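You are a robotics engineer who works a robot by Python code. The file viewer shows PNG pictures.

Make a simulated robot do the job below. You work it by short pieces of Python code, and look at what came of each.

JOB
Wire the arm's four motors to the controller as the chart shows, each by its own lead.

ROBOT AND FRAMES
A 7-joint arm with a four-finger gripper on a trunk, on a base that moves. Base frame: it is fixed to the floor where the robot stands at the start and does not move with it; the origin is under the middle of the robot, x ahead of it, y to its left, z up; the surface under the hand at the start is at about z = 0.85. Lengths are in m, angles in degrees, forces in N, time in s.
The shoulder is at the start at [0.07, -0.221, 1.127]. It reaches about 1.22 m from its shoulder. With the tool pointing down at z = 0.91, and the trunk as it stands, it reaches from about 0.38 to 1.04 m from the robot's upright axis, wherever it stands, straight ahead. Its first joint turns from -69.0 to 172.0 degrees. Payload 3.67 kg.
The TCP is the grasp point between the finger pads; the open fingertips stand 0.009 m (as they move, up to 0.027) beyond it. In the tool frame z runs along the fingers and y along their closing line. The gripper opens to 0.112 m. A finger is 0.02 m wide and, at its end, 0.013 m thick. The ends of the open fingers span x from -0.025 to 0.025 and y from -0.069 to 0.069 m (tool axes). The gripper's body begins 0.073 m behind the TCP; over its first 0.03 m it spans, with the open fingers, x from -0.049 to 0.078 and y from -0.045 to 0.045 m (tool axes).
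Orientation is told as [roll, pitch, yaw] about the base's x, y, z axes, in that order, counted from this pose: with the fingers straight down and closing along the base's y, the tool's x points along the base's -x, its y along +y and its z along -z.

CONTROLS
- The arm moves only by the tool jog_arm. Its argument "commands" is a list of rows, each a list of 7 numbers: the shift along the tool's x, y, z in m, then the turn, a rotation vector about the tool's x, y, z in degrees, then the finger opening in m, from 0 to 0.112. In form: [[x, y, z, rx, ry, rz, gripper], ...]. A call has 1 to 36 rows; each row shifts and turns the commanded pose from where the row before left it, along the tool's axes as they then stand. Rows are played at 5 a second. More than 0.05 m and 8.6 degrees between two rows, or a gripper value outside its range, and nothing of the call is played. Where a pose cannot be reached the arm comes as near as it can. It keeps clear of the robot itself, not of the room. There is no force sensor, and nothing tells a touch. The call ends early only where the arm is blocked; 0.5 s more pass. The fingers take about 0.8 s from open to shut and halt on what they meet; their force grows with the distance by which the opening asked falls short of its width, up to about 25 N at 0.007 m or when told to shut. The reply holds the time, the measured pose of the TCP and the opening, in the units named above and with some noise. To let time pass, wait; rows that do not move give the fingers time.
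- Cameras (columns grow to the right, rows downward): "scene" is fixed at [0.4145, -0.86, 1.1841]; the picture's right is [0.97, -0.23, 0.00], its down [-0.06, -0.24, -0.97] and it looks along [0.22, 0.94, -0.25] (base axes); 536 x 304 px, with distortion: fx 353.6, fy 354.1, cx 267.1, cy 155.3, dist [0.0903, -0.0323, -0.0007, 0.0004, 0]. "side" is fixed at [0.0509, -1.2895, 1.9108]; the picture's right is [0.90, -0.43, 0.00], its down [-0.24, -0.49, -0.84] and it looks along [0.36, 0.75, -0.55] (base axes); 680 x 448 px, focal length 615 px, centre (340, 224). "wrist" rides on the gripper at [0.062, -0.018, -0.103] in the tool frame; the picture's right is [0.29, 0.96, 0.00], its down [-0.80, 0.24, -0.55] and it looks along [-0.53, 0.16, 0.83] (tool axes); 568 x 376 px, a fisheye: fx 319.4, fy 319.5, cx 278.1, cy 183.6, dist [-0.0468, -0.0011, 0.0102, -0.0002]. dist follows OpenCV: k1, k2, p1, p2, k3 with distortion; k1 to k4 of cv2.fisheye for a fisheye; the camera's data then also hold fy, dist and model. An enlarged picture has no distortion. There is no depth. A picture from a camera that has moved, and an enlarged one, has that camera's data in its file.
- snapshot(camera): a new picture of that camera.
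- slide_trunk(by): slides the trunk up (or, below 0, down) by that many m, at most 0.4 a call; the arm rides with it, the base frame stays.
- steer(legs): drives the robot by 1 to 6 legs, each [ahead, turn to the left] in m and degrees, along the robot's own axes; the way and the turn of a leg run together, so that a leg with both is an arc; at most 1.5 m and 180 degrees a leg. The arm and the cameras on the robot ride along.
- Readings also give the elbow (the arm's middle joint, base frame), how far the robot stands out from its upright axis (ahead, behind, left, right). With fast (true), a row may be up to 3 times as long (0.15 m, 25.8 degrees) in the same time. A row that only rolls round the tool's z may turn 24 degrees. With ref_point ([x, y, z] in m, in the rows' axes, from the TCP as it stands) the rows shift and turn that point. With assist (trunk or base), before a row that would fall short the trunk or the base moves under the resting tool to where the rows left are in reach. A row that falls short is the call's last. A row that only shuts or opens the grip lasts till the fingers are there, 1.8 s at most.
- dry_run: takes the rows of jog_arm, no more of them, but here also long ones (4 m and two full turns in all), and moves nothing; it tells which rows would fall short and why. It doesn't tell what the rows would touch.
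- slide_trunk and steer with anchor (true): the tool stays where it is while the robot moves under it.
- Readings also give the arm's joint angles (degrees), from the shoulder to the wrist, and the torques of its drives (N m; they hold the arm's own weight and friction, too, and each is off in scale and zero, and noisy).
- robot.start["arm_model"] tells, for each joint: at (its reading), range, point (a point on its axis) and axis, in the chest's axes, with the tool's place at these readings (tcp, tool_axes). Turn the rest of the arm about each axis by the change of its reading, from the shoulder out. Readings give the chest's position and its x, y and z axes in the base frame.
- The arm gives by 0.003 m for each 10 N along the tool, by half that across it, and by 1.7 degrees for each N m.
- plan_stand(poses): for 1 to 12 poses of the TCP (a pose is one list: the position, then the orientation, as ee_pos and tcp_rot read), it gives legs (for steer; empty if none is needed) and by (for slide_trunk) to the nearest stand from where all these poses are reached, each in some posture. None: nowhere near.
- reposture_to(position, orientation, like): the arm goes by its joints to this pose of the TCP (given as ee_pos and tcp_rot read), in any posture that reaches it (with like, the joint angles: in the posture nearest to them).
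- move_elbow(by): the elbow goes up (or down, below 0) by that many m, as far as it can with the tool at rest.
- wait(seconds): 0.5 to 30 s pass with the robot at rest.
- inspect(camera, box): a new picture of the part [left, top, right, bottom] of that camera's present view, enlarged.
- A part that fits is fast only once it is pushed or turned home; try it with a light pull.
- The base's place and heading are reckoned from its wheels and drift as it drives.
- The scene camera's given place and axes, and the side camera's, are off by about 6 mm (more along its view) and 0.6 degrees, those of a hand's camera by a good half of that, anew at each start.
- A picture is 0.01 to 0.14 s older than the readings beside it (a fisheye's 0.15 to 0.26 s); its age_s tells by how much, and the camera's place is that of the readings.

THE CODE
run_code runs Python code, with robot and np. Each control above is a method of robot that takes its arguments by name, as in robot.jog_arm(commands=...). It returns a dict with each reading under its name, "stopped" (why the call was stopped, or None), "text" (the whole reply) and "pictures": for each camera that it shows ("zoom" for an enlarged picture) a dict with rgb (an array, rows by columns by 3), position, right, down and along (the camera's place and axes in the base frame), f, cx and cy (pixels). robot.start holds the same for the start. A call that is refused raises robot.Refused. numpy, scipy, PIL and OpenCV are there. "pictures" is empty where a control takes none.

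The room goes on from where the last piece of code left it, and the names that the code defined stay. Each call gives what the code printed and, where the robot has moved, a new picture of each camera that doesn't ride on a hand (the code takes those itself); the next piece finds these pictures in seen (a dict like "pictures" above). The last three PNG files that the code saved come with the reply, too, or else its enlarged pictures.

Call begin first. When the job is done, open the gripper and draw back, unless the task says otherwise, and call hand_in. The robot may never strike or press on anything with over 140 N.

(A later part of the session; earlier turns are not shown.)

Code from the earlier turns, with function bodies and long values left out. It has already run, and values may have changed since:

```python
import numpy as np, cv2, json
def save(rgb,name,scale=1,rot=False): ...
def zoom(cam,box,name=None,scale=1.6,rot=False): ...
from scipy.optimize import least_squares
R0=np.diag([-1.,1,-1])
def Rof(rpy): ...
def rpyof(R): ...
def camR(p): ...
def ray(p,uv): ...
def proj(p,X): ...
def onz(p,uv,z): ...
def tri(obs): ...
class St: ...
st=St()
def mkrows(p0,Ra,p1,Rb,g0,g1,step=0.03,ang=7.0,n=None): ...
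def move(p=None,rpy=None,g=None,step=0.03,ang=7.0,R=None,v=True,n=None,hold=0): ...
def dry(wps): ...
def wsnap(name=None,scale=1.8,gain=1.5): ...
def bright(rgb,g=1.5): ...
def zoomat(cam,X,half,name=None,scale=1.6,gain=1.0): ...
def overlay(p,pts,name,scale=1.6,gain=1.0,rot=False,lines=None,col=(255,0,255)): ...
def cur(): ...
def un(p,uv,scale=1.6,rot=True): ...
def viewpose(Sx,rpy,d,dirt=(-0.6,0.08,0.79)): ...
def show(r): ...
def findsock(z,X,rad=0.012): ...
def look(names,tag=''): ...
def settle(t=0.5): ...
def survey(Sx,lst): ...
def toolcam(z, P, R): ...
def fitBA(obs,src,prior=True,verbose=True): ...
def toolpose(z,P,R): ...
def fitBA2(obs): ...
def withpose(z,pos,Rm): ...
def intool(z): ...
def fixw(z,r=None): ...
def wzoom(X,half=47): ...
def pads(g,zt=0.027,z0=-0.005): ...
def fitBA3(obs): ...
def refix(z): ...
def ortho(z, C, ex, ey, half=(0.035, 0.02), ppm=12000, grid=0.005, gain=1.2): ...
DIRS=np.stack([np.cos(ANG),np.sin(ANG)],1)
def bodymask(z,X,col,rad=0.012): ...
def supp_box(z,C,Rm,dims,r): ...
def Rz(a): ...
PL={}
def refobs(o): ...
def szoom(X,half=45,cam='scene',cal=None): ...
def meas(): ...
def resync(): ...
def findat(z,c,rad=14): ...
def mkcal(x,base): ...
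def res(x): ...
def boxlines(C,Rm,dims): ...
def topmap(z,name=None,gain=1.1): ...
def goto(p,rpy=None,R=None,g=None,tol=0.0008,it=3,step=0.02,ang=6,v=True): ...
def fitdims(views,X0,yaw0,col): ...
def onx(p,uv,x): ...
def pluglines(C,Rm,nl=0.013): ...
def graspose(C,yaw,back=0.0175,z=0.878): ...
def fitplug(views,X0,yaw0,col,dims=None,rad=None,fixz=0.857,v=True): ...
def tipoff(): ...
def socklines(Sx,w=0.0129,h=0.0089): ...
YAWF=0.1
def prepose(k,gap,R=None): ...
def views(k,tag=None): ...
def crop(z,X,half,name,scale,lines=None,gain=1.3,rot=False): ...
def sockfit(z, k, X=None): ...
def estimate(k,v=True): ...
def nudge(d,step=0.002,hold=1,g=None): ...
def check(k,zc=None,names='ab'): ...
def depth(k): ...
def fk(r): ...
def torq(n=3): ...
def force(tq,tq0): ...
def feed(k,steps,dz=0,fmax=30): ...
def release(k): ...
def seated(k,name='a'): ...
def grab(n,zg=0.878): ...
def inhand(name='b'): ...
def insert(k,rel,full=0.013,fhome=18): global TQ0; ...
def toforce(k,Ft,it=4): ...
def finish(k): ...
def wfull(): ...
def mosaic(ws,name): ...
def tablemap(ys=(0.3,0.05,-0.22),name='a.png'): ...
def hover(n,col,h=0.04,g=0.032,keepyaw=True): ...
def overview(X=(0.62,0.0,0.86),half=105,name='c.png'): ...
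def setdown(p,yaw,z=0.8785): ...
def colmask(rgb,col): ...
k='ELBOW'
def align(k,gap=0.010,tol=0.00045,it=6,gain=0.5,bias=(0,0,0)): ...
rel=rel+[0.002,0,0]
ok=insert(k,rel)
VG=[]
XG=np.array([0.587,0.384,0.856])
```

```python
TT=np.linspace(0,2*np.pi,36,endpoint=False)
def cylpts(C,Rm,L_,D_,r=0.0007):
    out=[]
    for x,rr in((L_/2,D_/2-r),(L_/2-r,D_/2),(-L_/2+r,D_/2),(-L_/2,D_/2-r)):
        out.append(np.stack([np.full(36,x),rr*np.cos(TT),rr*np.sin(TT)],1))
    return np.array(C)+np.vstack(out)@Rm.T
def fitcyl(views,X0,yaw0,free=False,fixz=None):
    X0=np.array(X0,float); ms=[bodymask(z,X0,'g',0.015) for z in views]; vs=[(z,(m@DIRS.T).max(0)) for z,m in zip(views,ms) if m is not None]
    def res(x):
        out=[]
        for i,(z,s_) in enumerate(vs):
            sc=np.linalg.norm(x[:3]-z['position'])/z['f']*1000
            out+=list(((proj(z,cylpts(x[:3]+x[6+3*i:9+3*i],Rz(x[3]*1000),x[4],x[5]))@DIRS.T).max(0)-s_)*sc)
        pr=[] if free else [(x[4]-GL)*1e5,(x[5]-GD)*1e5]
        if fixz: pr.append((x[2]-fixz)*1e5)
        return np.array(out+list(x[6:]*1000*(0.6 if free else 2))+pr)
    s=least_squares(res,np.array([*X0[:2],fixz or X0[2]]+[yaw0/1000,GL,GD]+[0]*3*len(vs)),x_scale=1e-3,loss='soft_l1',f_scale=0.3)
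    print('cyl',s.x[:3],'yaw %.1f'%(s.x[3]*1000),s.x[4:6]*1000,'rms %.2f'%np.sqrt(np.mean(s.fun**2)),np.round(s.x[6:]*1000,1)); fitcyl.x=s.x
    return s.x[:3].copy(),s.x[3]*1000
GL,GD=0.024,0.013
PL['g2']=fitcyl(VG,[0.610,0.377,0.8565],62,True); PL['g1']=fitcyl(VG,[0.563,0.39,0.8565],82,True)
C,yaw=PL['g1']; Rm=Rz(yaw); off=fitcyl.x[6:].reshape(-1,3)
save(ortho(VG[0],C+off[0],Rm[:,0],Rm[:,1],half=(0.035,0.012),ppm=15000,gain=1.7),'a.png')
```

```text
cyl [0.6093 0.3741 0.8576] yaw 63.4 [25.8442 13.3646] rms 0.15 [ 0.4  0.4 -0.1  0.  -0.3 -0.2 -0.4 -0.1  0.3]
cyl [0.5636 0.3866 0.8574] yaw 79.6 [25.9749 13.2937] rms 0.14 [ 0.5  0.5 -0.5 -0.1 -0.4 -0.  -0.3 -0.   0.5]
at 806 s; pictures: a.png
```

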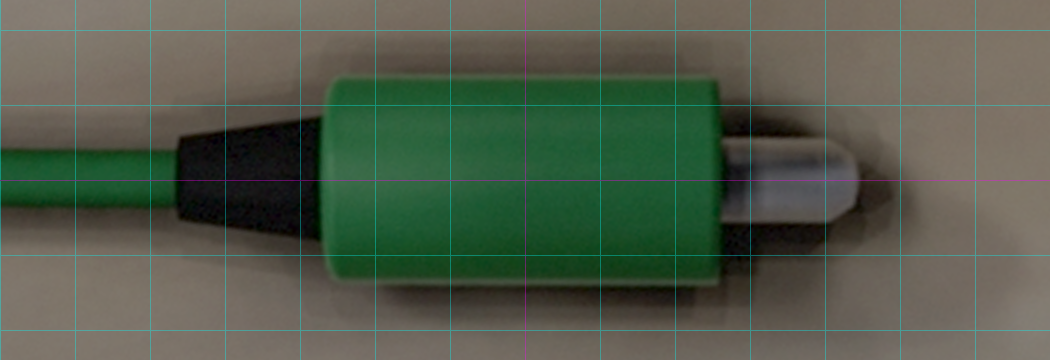

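```python
GL,GD,GN=0.026,0.0135,0.0094
def cyllines(C,Rm):
    C=np.array(C); t=np.linspace(0,2*np.pi,25)
    circ=lambda x,r:[C+Rm@np.array([x,r*np.cos(a),r*np.sin(a)]) for a in t]
    return [circ(-GL/2,GD/2),circ(GL/2,GD/2),circ(GL/2+GN-0.002,0.00275),circ(GL/2+GN,0.0013)]
def ghover(n,back,g=0.026):
    C,yaw=PL[n]
    goto(graspose(C,yaw,back)+[0,0,0.04],[0,0,yaw],g=0.034,it=1)
    v=wzoom(C,47); C,yaw=fitcyl([v],C,yaw,fixz=0.857)
    goto(graspose(C,yaw,back)+[0,0,0.016],[0,0,yaw],step=0.008,it=2)
    v2=wzoom(C,47); C,yaw=fitcyl([v,v2],C,yaw,fixz=0.857); PL[n]=(C,yaw)
    overlay(v2,None,'a.png',scale=1.1,gain=1.5,rot=True,lines=cyllines(C,Rz(yaw)))
    move(g=g,hold=2,v=False)
def ggrab(n,back,zg=0.8778):
    C,yaw=PL[n]
    goto(graspose(C,yaw,back,zg),[0,0,yaw],step=0.004,it=2)
    move(g=0.017,hold=2,v=False); r=move(g=0.004,hold=4); settle()
    P,R=meas(); e=R.T@(C-P); print('expected in hand',e)
    zh=wzoom(P+R@e,55); overlay(intool(zh),None,'b.png',scale=1.3,gain=1.6,rot=True,lines=cyllines([e[0],0,e[2]],R0)); return e
plines=cyllines
ghover('g2',-0.014); wsnap('c.png');
```

```text
goto [0.6157 0.3864 0.9193] [-0.2  0.  63.5] err [ 0.1 -0.2  1.3] gap 0.034 elb [0.6084, -0.059, 1.3234] it 1
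cyl [0.61  0.374 0.857] yaw 63.5 [26.0001 13.5001] rms 0.11 [0.  0.  0.1]
goto [0.616  0.3874 0.8938] [ 0.3  0.1 63.6] err [-0.2  0.9 -0.2] gap 0.034 elb [0.6151, -0.0548, 1.3069] it 2
cyl [0.6098 0.3741 0.857 ] yaw 63.4 [26.0002 13.5002] rms 0.13 [ 0.1 -0.1  0.  -0.1  0.1  0.2]
at 813 s; pictures: scene, side, a.png, c.png
```

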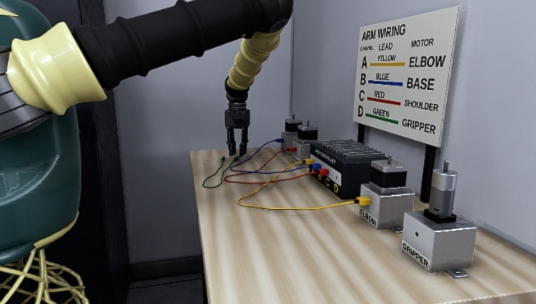

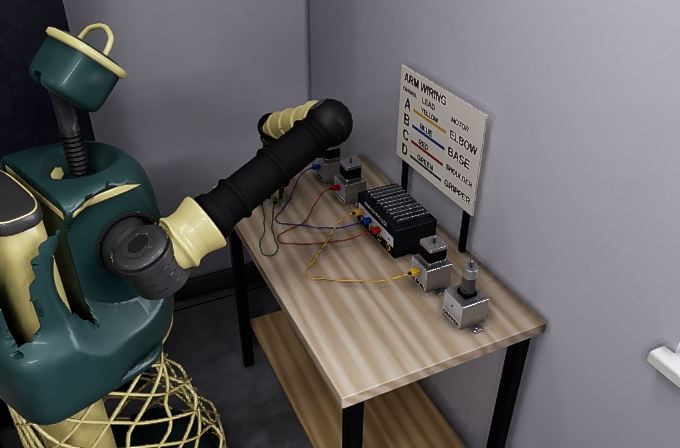

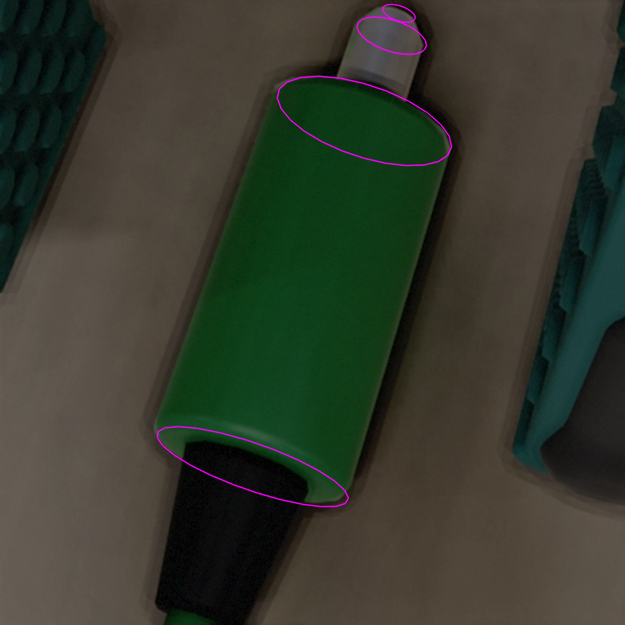

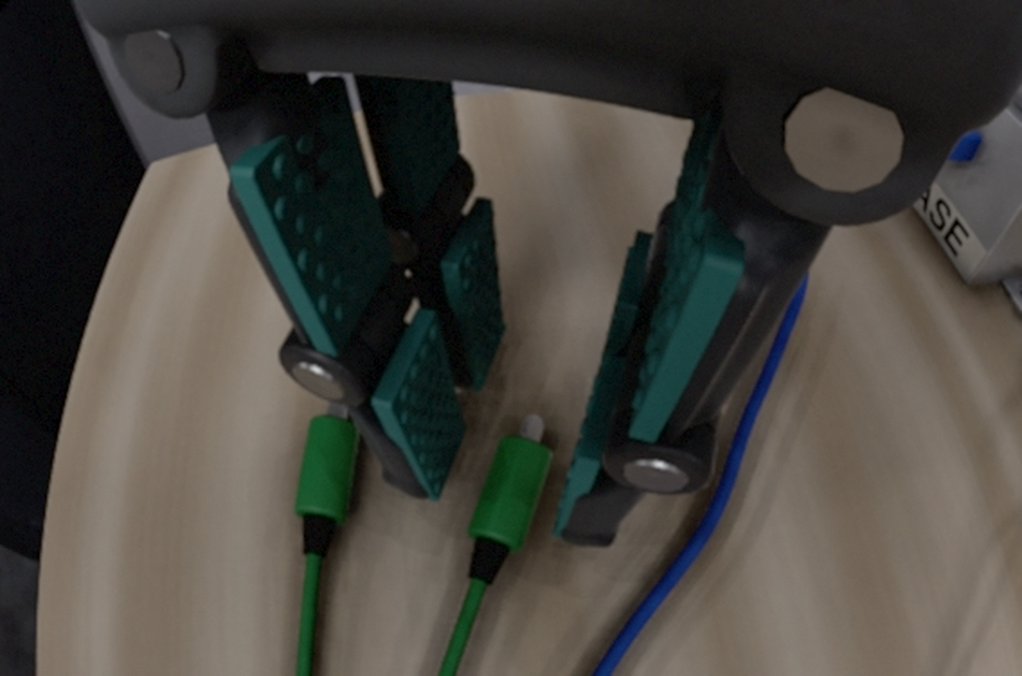

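```python
e=ggrab('g2',-0.014); HC=np.array([e[0],0,e[2]])
move(st.p+[-0.003,-0.005,0.035],step=0.008,v=False)
move([0.60,0.32,1.0],[0,0,62],step=0.015,v=False)
overview((0.60,0.15,0.88),name='a.png')
move([0.63,0.20,1.06],[0,0,35],step=0.015,ang=5,v=False)
move([0.65,0.06,1.07],[0,0,-5],step=0.015,ang=5,v=False)
move([0.62,-0.09,1.03],[0,0,-45],step=0.015,ang=5)
overview((0.60,0.05,0.88),name='c.png');
```

```text
goto [0.6153 0.386  0.8775] [-0.1  0.  63.5] err [-0.8 -0.6 -0.3] gap 0.0259 elb [0.6156, -0.0513, 1.299] it 2
t 818.3 pos [0.6168, 0.386, 0.877] rot [-0.2, 0.1, 63.5] gap 0.014 q [111.2, 7.4, 60.0, 92.7, 112.1, 63.8, -149.2] elb [0.6156, -0.0513, 1.299] stop None
   err mm [ 1.4877 -0.0228 -0.5045] deg [-0.0935 -0.0472 -0.0296]
expected in hand [ 0.0137 -0.0001  0.0203]
t 830.7 pos [0.6226, -0.0914, 1.0302] rot [0.1, 0.2, -44.9] gap 0.014 q [153.7, 53.7, 29.8, 128.0, 115.5, 69.6, -64.3] elb [0.4408, -0.5095, 1.4057] stop None
   err mm [ 2.6 -1.4  0.2] deg [0.2121 0.0709 0.0998]
at 831 s; pictures: scene, side, b.png, a.png, c.png
```

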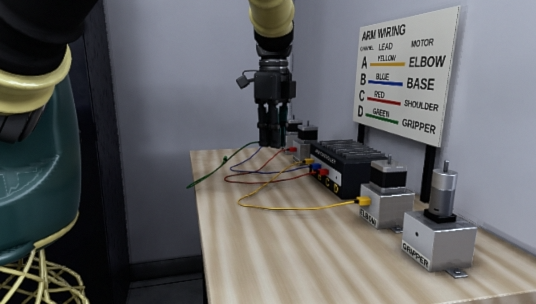

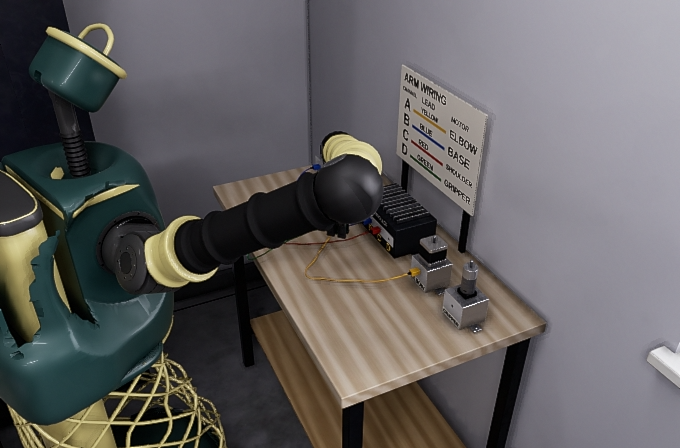

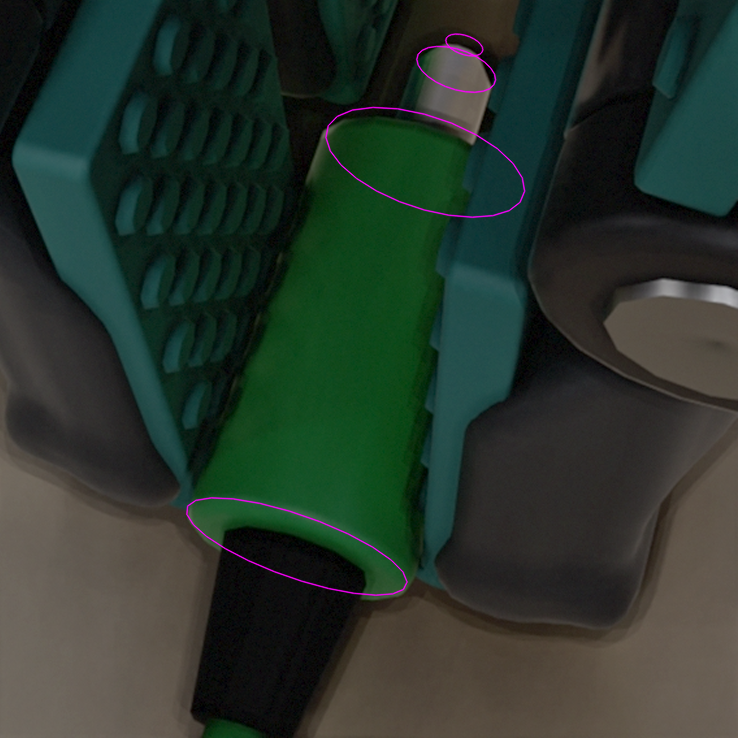

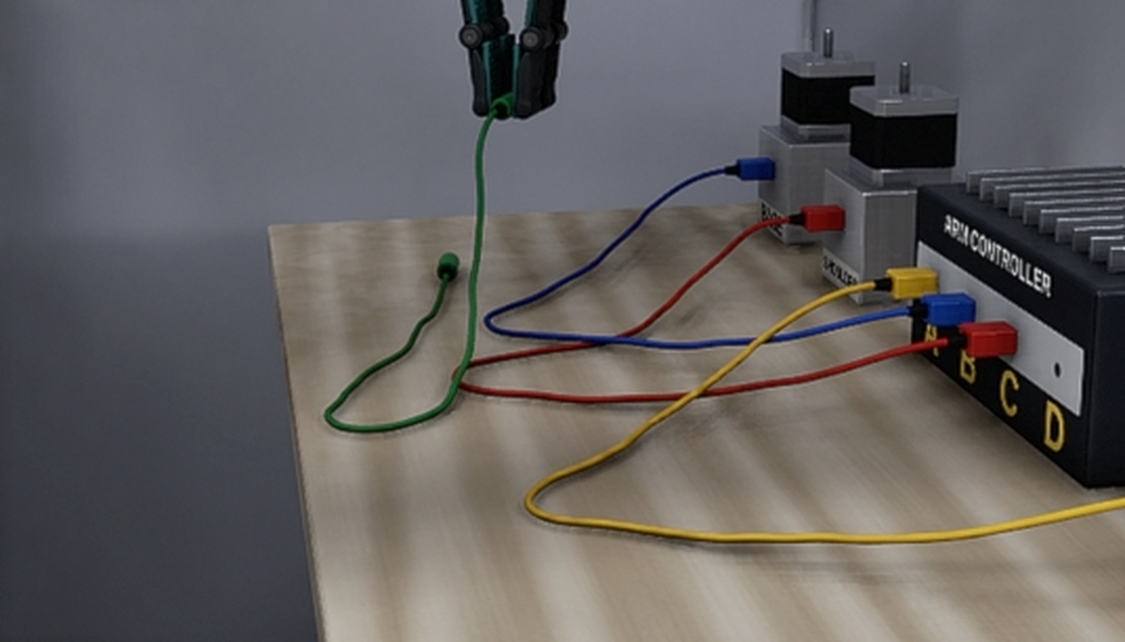

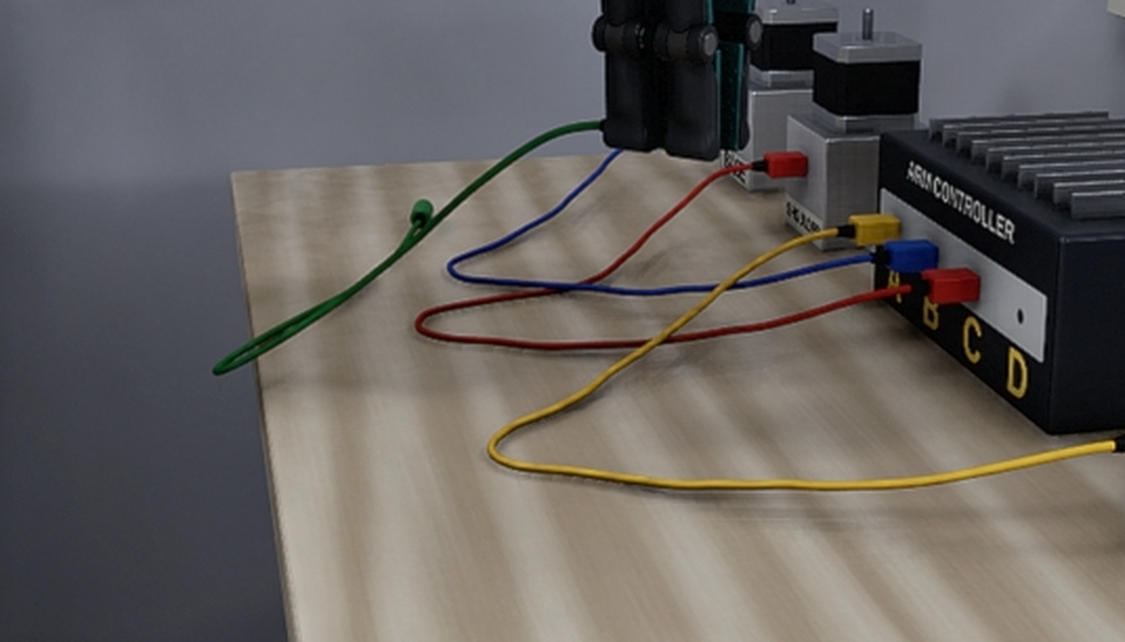

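```python
move([0.605,-0.19,0.97],[0,0,-58],step=0.012,ang=5,v=False)
overview((0.58,0.0,0.86),name='a.png')
move([0.60,-0.225,0.905],[0,0,-62],step=0.01,ang=5)
overview((0.58,0.0,0.86),name='b.png'); wsnap('c.png');
```

```text
t 836.2 pos [0.6026, -0.2248, 0.9048] rot [-0.1, -0.2, -62.1] gap 0.014 q [153.9, 83.0, 22.6, 133.7, 91.9, 83.1, -51.6] elb [0.3768, -0.6463, 1.1863] stop None
   err mm [ 2.6  0.2 -0.2] deg [-0.2235 -0.0054 -0.1002]
at 837 s; pictures: scene, side, a.png, b.png, c.png
```

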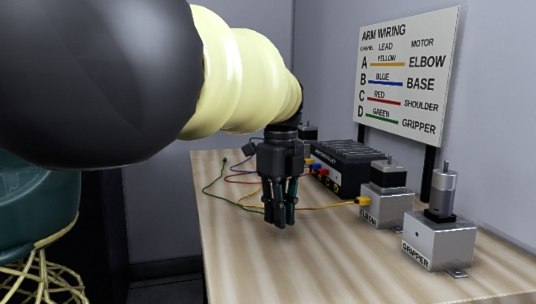

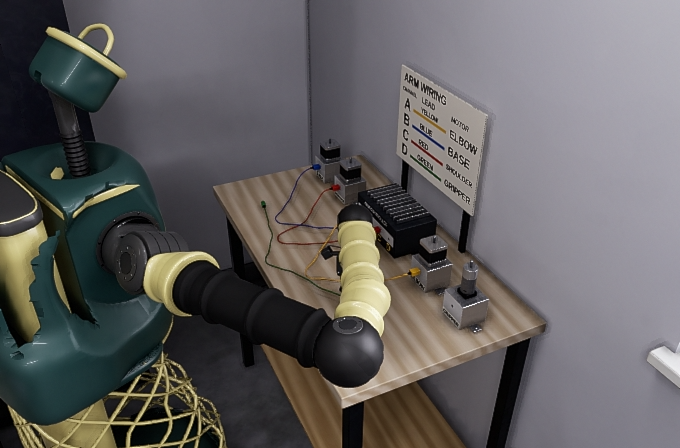

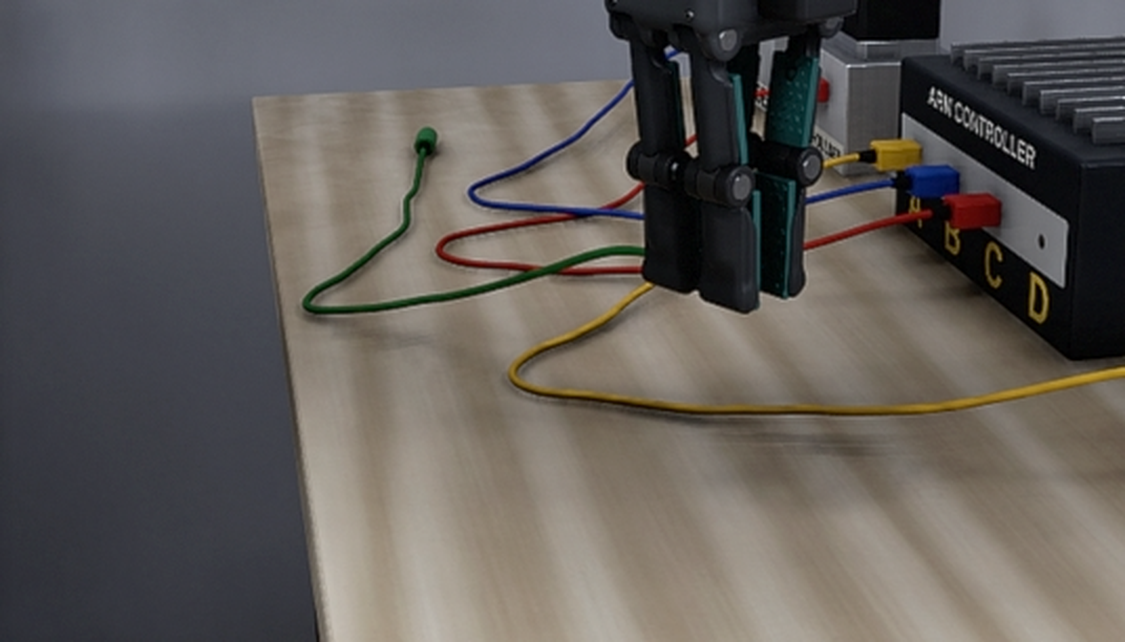

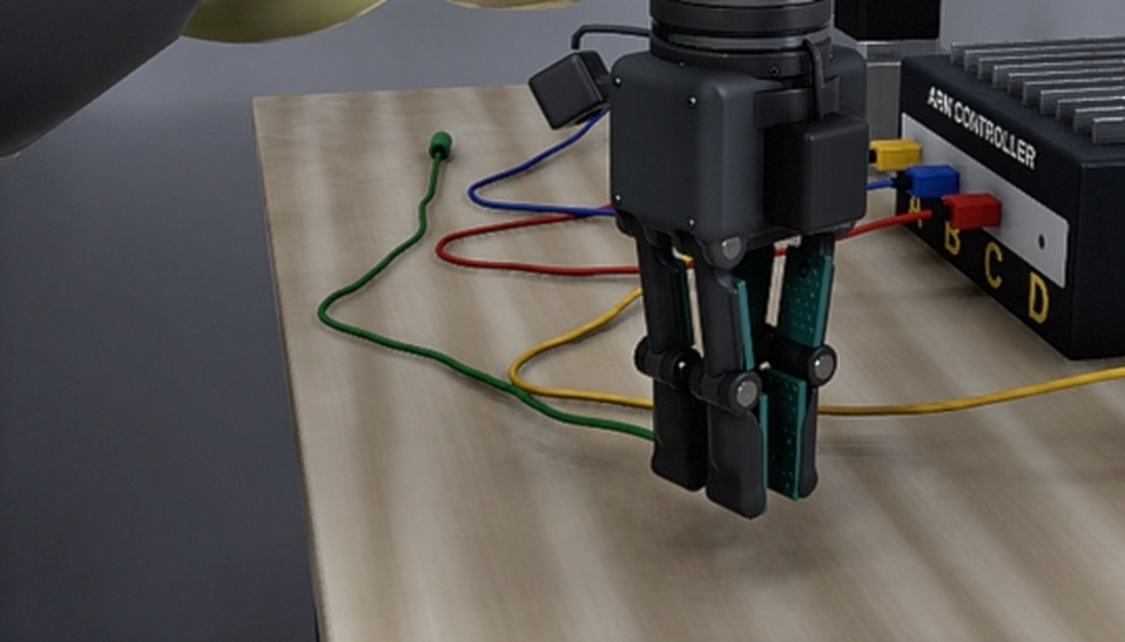

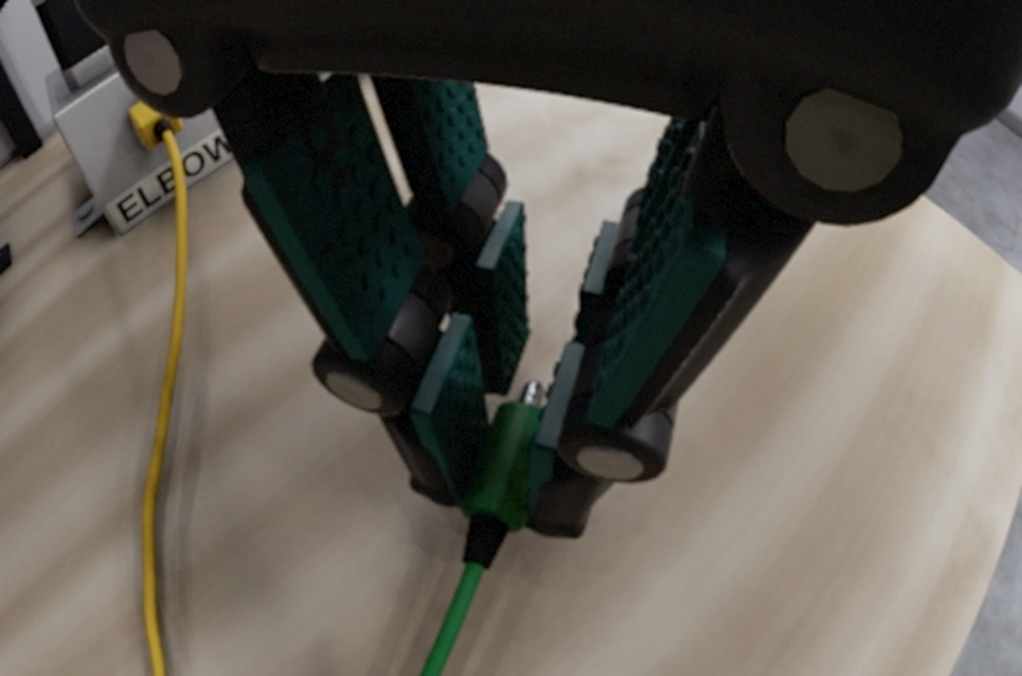

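```python
PL['g2']=setdown([0.603,-0.228],-62,z=0.878)
settle(1.0); wsnap('c.png')
move([0.60,-0.15,1.03],[0,0,-40],step=0.025,v=False)
move([0.60,0.15,1.05],[0,0,20],step=0.035,v=False)
move([0.565,0.365,0.965],[0,0,76],g=0.07,step=0.025,hold=2); settle()
zz=overview((0.58,0.0,0.86),name='b.png')
v1=wzoom(np.array([0.563,0.382,0.857]),70); save(bright(v1['rgb'],1.3),'a.png',1.2,True)
PL['g1']=fitcyl([v1],[0.563,0.382,0.857],78,fixz=0.857)
```

```text
goto [ 0.6023 -0.229   0.8823] [  0.4   0.3 -62.1] err [-0.7 -1.  -1.7] gap 0.014 elb [0.372, -0.6482, 1.1729] it 1
goto [ 0.6023 -0.2289  0.8779] [ -0.   -0.1 -62. ] err [-0.7 -0.9 -0.1] gap 0.014 elb [0.3787, -0.6462, 1.1767] it 2
t 853.6 pos [0.5625, 0.3666, 0.9642] rot [0.1, 0.3, 76.1] gap 0.0696 q [114.3, 11.6, 68.6, 100.3, 111.9, 71.2, -155.7] elb [0.6121, -0.0869, 1.3298] stop None
   err mm [-2.5  1.6 -0.8] deg [-0.267   0.1694  0.0997]
cyl [0.563 0.382 0.857] yaw 78.0 [26.  13.5] rms 0.00 []
at 855 s; pictures: scene, side, c.png, b.png, a.png
```

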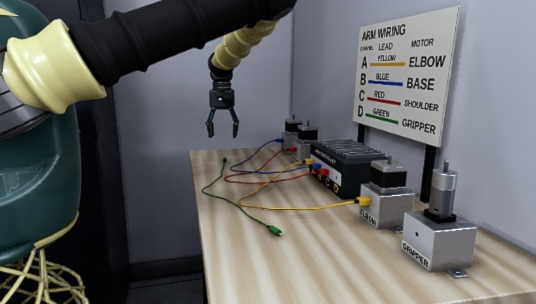

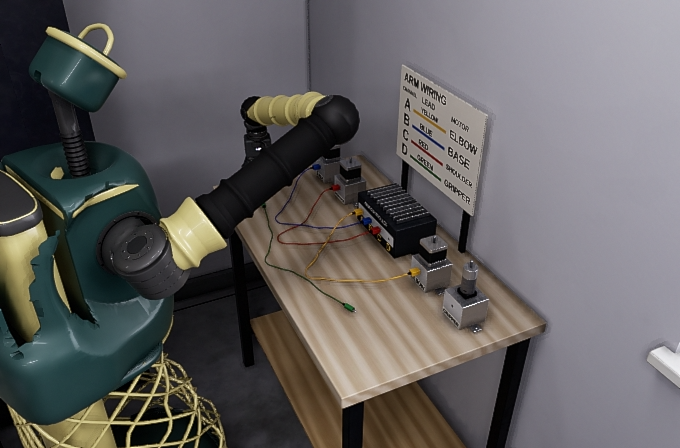

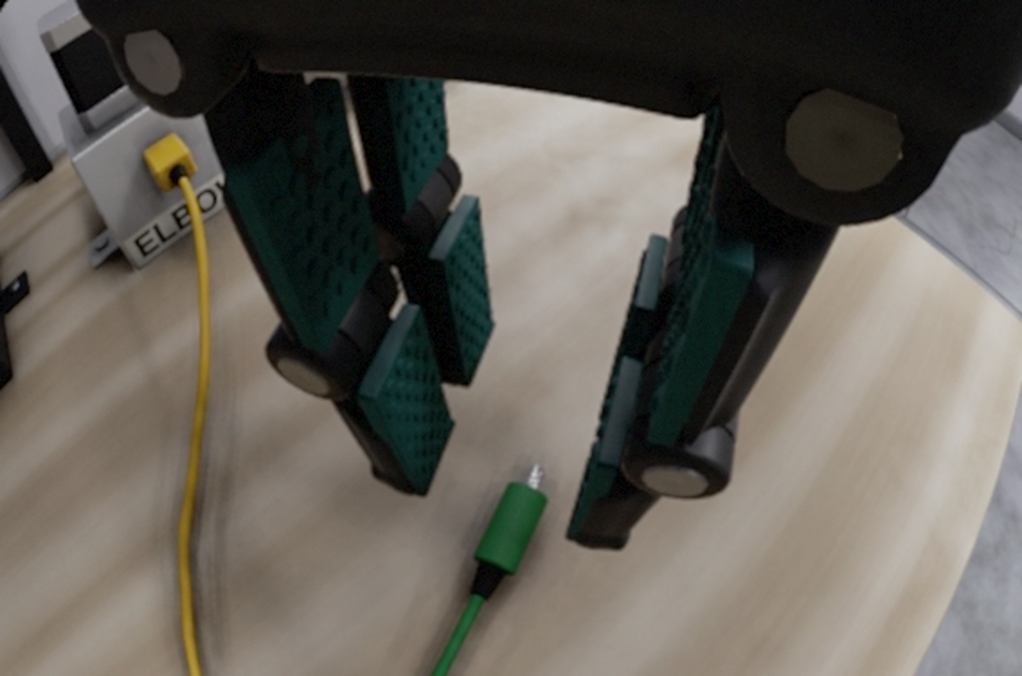

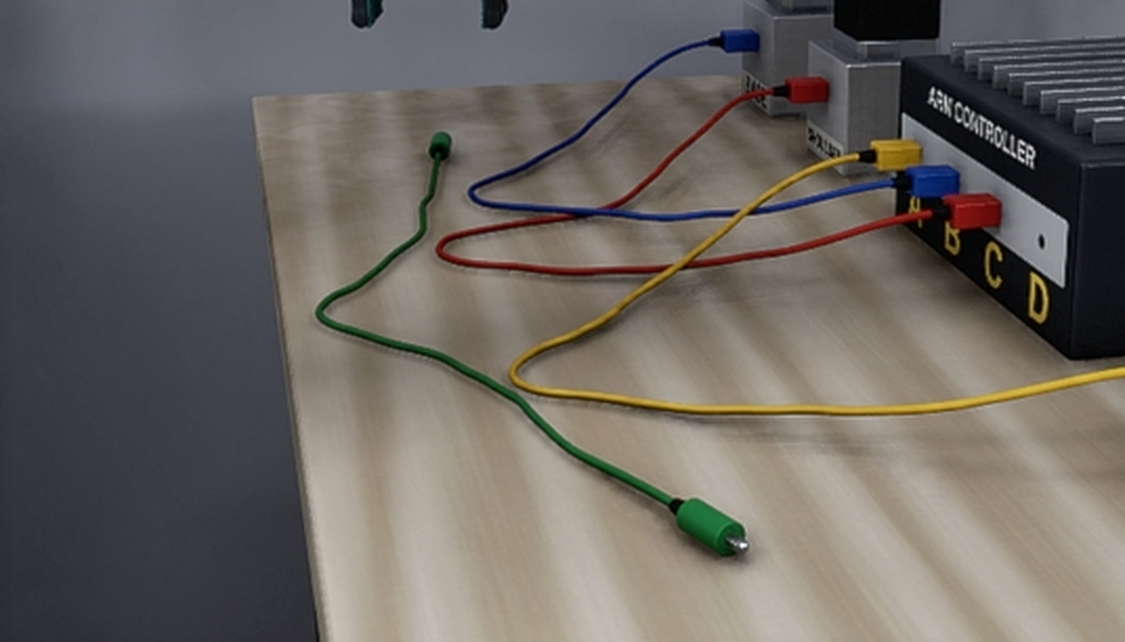

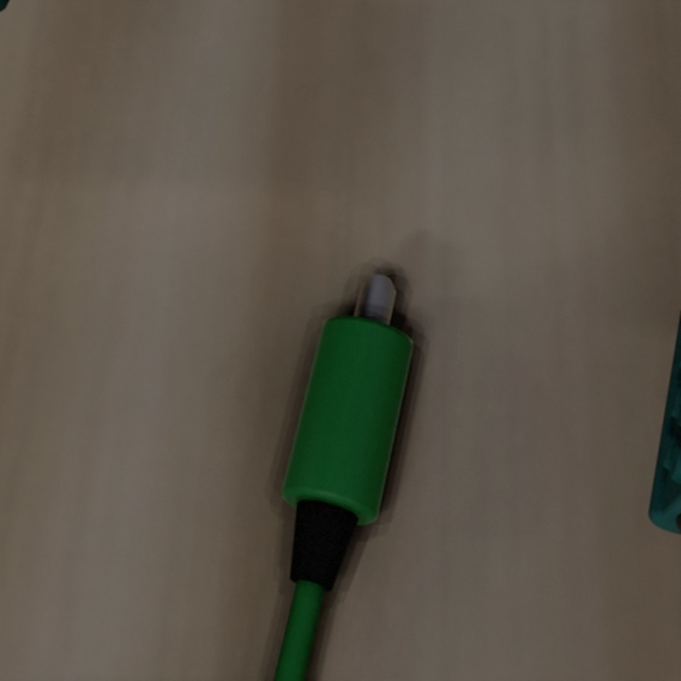

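```python
X0=onz(v1,un(v1,(348,420),1.2),0.857); print(X0)
PL['g1']=fitcyl([v1],X0,78,fixz=0.857)
ghover('g1',0.0185); wsnap('c.png');
```

```text
[0.566  0.3654 0.857 ]
cyl [0.5662 0.3658 0.857 ] yaw 79.1 [26.  13.5] rms 0.12 [ 0.  0. -0.]
goto [0.5641 0.3474 0.9169] [ 0.1  0.1 79.3] err [ 1.4 -0.2 -1.1] gap 0.0339 elb [0.6228, -0.0996, 1.3065] it 1
cyl [0.5668 0.3659 0.857 ] yaw 79.1 [26.  13.5] rms 0.22 [-0.  0. -0.]
goto [0.5643 0.3481 0.8944] [-0.1 -0.4 79.2] err [1.  0.3 0.4] gap 0.0339 elb [0.6261, -0.0957, 1.2932] it 2
cyl [0.5668 0.3661 0.857 ] yaw 79.1 [26.     13.5001] rms 0.28 [-0.  -0.1 -0.1  0.   0.1  0.1]
at 862 s; pictures: scene, side, a.png, c.png
```

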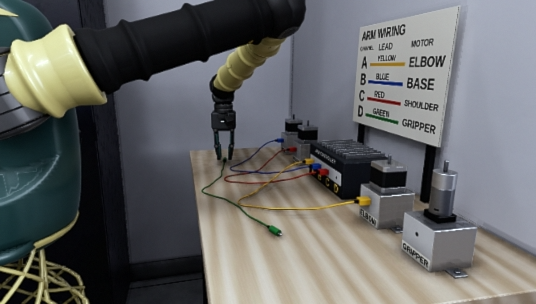

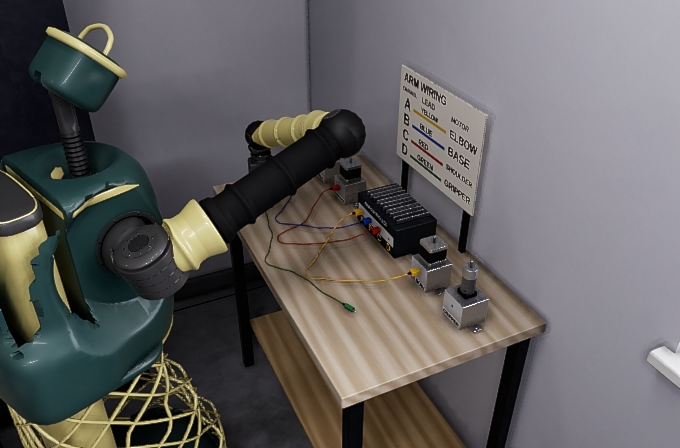

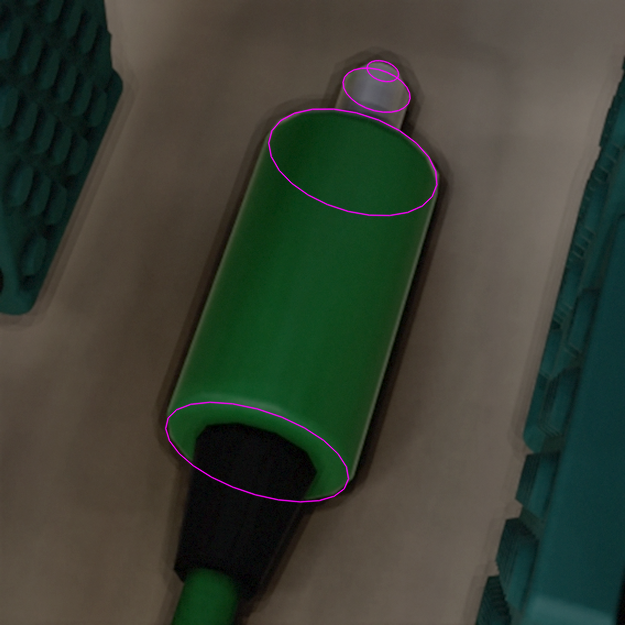

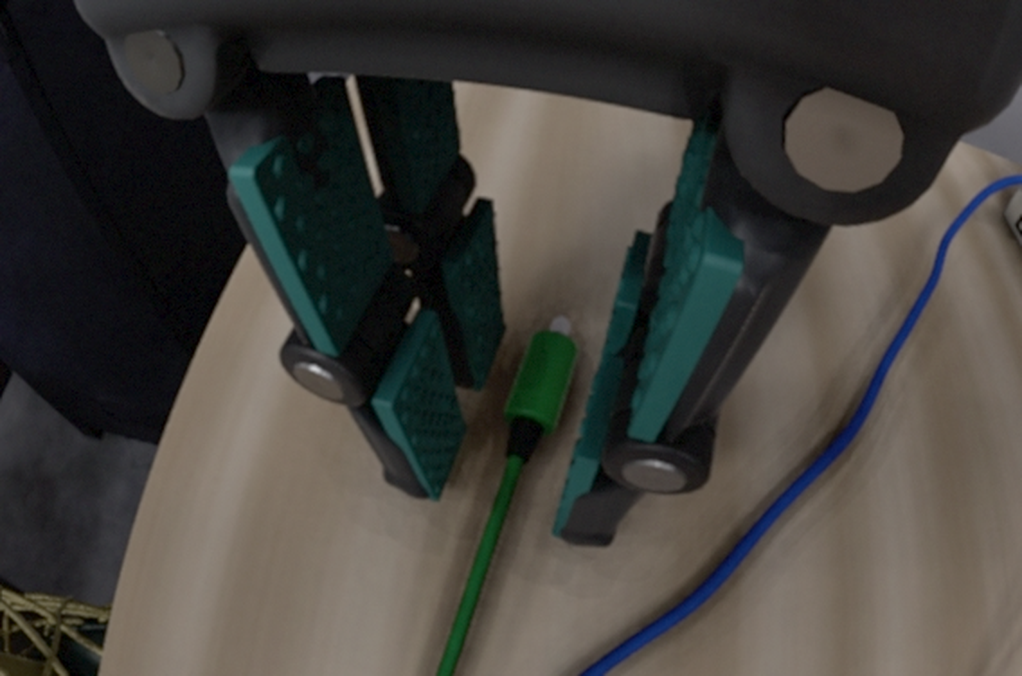

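```python
e=ggrab('g1',0.0185); HC=np.array([e[0],0,e[2]])
move(st.p+[0,-0.005,0.035],step=0.008,v=False)
move([0.59,0.30,1.0],[0,0,68],step=0.015,v=False)
move([0.67,0.20,1.04],[0,0,42],step=0.015,ang=5,v=False)
overview((0.58,0.0,0.88),name='a.png')
move([0.73,0.08,1.03],[0,0,15],step=0.015,ang=5,v=False)
move([0.748,-0.037,0.99],[0,0,0],step=0.015,ang=5)
overview((0.58,0.0,0.88),name='c.png');
```

```text
goto [0.5627 0.348  0.8774] [ 0.   0.2 79.2] err [-0.6 -0.  -0.4] gap 0.0258 elb [0.63, -0.0881, 1.2845] it 1
t 866.3 pos [0.5636, 0.3463, 0.8771] rot [0.0, 0.2, 79.1] gap 0.0138 q [109.4, 12.2, 64.6, 103.0, 105.3, 66.3, -156.1] elb [0.6294, -0.0911, 1.2851] stop None
   err mm [ 0.9025 -1.6561 -0.277 ] deg [ 0.0376 -0.0567 -0.1469]
expected in hand [-0.019  -0.0004  0.0195]
t 878.0 pos [0.7474, -0.037, 0.9897] rot [0.0, 0.2, -0.3] gap 0.0138 q [129.0, 51.4, 48.7, 110.6, 109.5, 74.4, -112.1] elb [0.5384, -0.4531, 1.3321] stop None
   err mm [-0.6  0.  -0.3] deg [ 0.0005  0.2    -0.3   ]
at 879 s; pictures: scene, side, b.png, a.png, c.png
```

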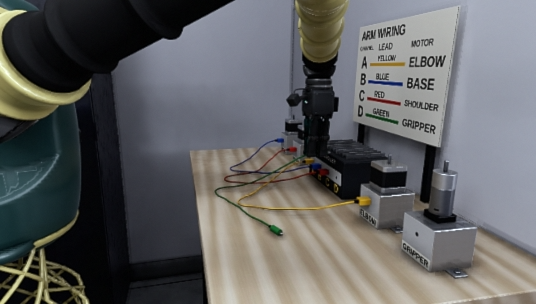

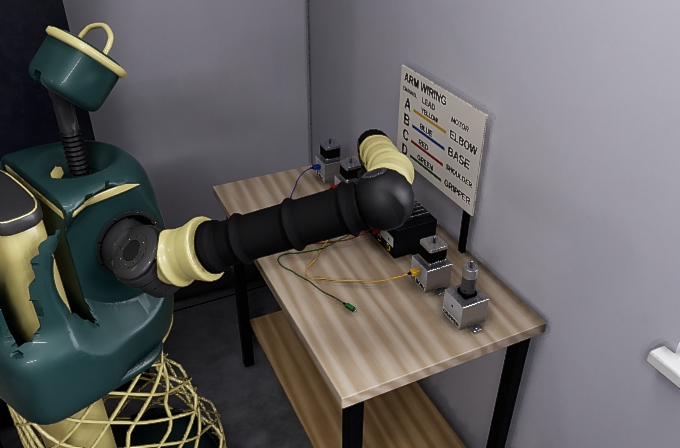

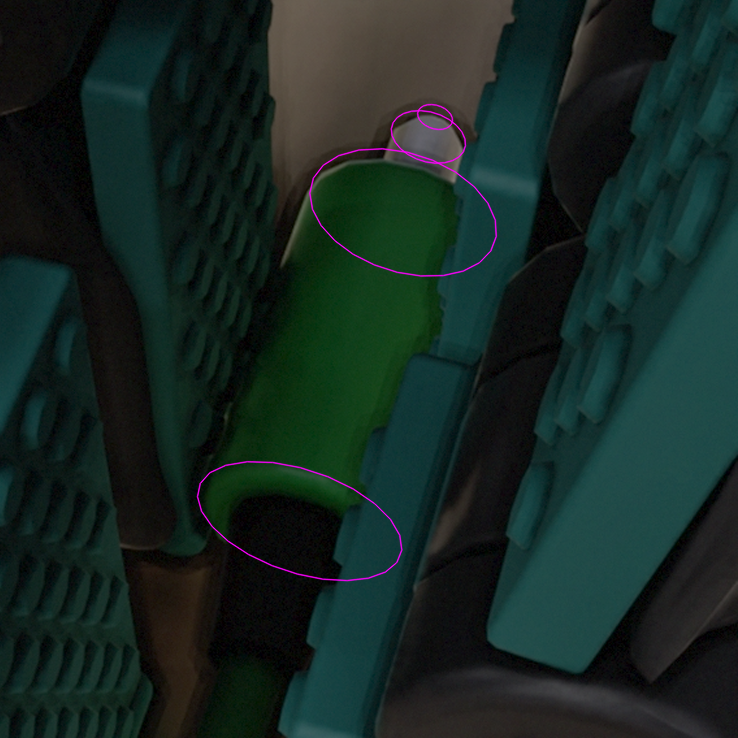

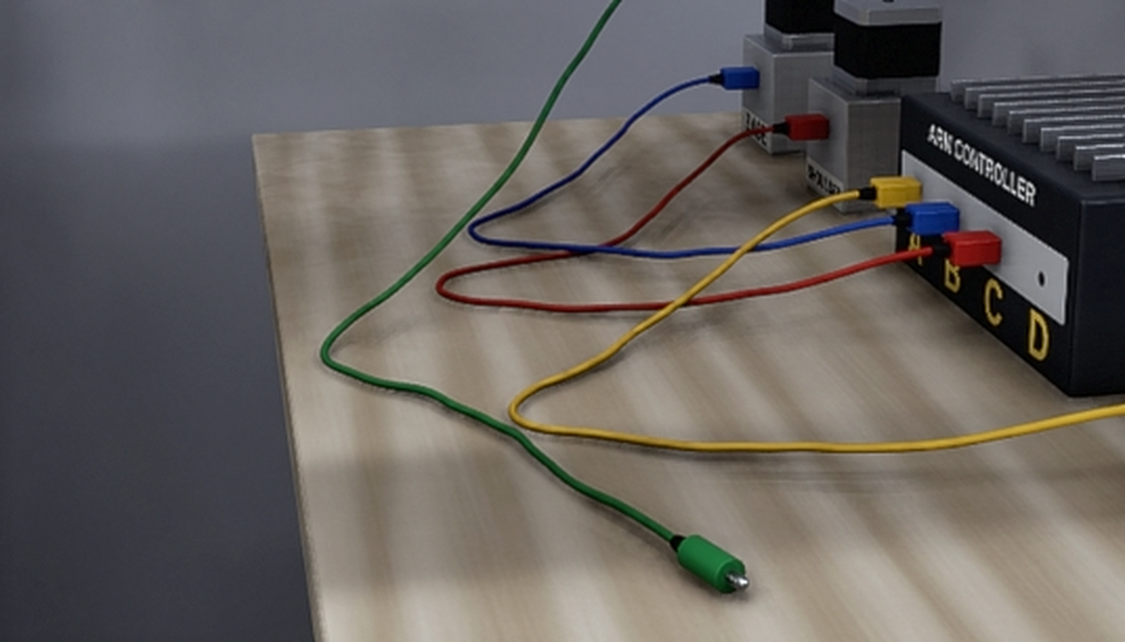

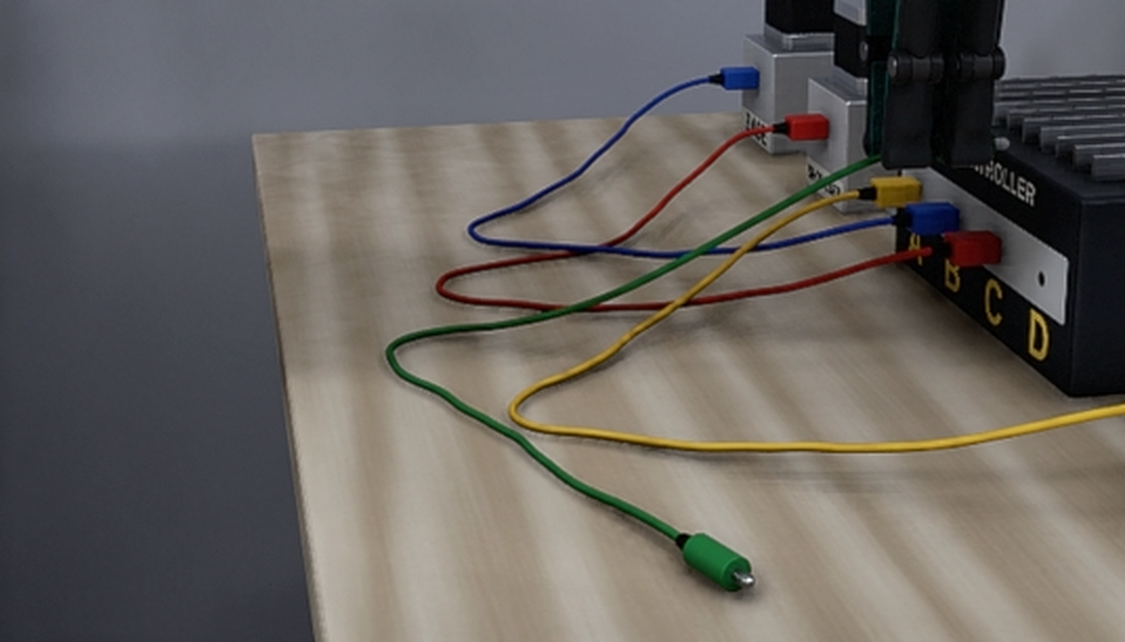

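```python
k='D'; HC=np.array([-0.0186,0.0001,0.0203])
def tipoff(): return HC+np.array([-(GL/2+GN),0,0])
goto(prepose(k,0.011),[0,0,YAWF],step=0.008,it=2)
rel,zc=align(k,gap=0.008,tol=0.0004,gain=0.6); check(k,zc,'a');
```

```text
goto [ 0.7561 -0.0369  0.9221] [-0.1 -0.1 -0.3] err [-0.8  0.2  1.7] gap 0.0138 elb [0.561, -0.442, 1.3052] it 2
tip-socket mm [-11.81  -0.06   1.66] corr [-0.1  0.1 -0. ] score 0.61 rpy [-0.1 -0.1 -0.3]
tip-socket mm [-9.26 -0.17  0.85] corr [-0.6 -0.2 -0.6] score 0.59 rpy [-0.1 -0.1 -0.2]
tip-socket mm [-9.24 -0.15  0.87] corr [-0.6 -0.2 -0.6] score 0.59 rpy [-0.1 -0.1 -0.2]
tip-socket mm [-9.25 -0.14  0.87] corr [-0.6 -0.2 -0.6] score 0.60 rpy [-0.1 -0.1 -0.2]
tip-socket mm [-9.11  0.37 -0.24] corr [0.4 0.3 0.4] score 0.58 rpy [-0.1 -0.1 -0.3]
at 888 s; pictures: scene, side, a.png
```

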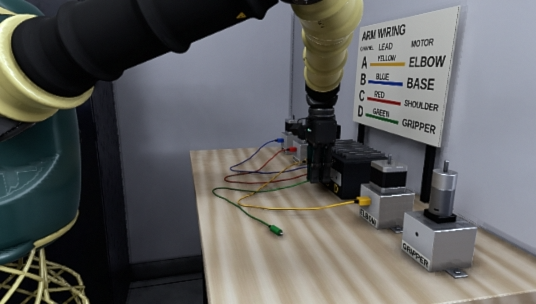

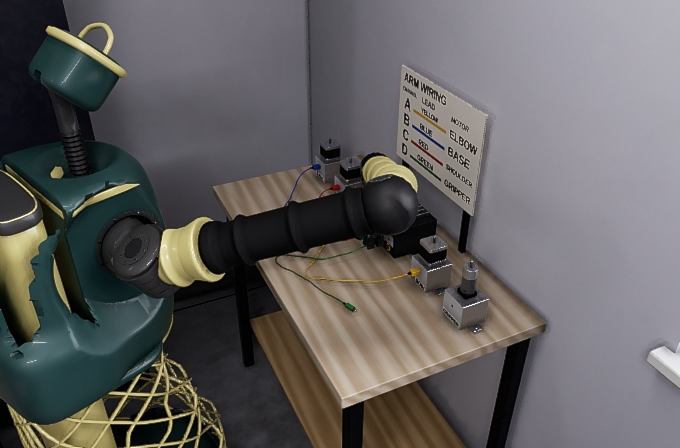

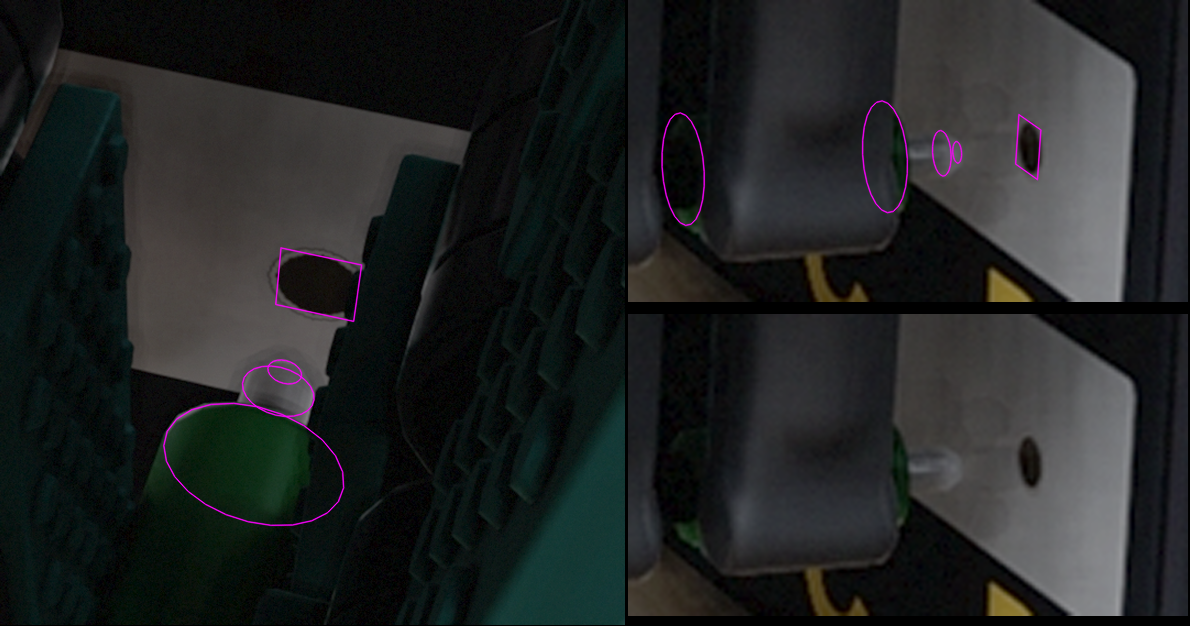

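```python
nudge([0.002,-0.0002,0.0004]); rel=rel+[0.002,0,0]
ok=insert(k,rel,full=GN); print(ok); check(k,None,'c');
```

```text
cmd x 0.7665 tip [-1.  -0.4 -1. ] F [-0.  -0.4  0.4] [0.0, -0.1, -0.3]
cmd x 0.7685 tip [ 0.8  0.3 -0.1] F [ 1.3 -0.9 -1.2] [0.0, -0.1, -0.2]
cmd x 0.7705 tip [ 2.5  0.8 -0.2] F [ 3.  -0.3  0.8] [-0.1, 0.1, -0.1]
cmd x 0.7725 tip [ 4.2 -0.6  0.2] F [ 4.5 -0.3 -0.6] [-0.1, 0.0, -0.1]
cmd x 0.7745 tip [ 4.2  0.5 -0.6] F [ 7.9 -0.8 -0.7] [-0.1, 0.2, 0.0]
cmd x 0.7765 tip [ 6.1 -0.3 -0.8] F [10.6 -0.7 -0.3] [-0.1, 0.3, 0.1]
cmd x 0.7785 tip [ 8.  -0.4 -0.2] F [ 8.6 -0.8 -0.7] [-0.1, 0.2, 0.1]
cmd x 0.7805 tip [10.  -0.1 -0.5] F [10.9 -0.3  0.2] [-0.1, 0.3, 0.1]
cmd x 0.7820 tip [10.1 -0.1 -0.5] F [13.7 -0.3  0.4] [-0.1, 0.4, 0.0]
cmd x 0.7835 tip [10.3  0.1 -0.4] F [19.4 -0.9 -0.5] [0.0, 0.6, 0.0]
True
at 915 s; pictures: scene, side, c.png
```

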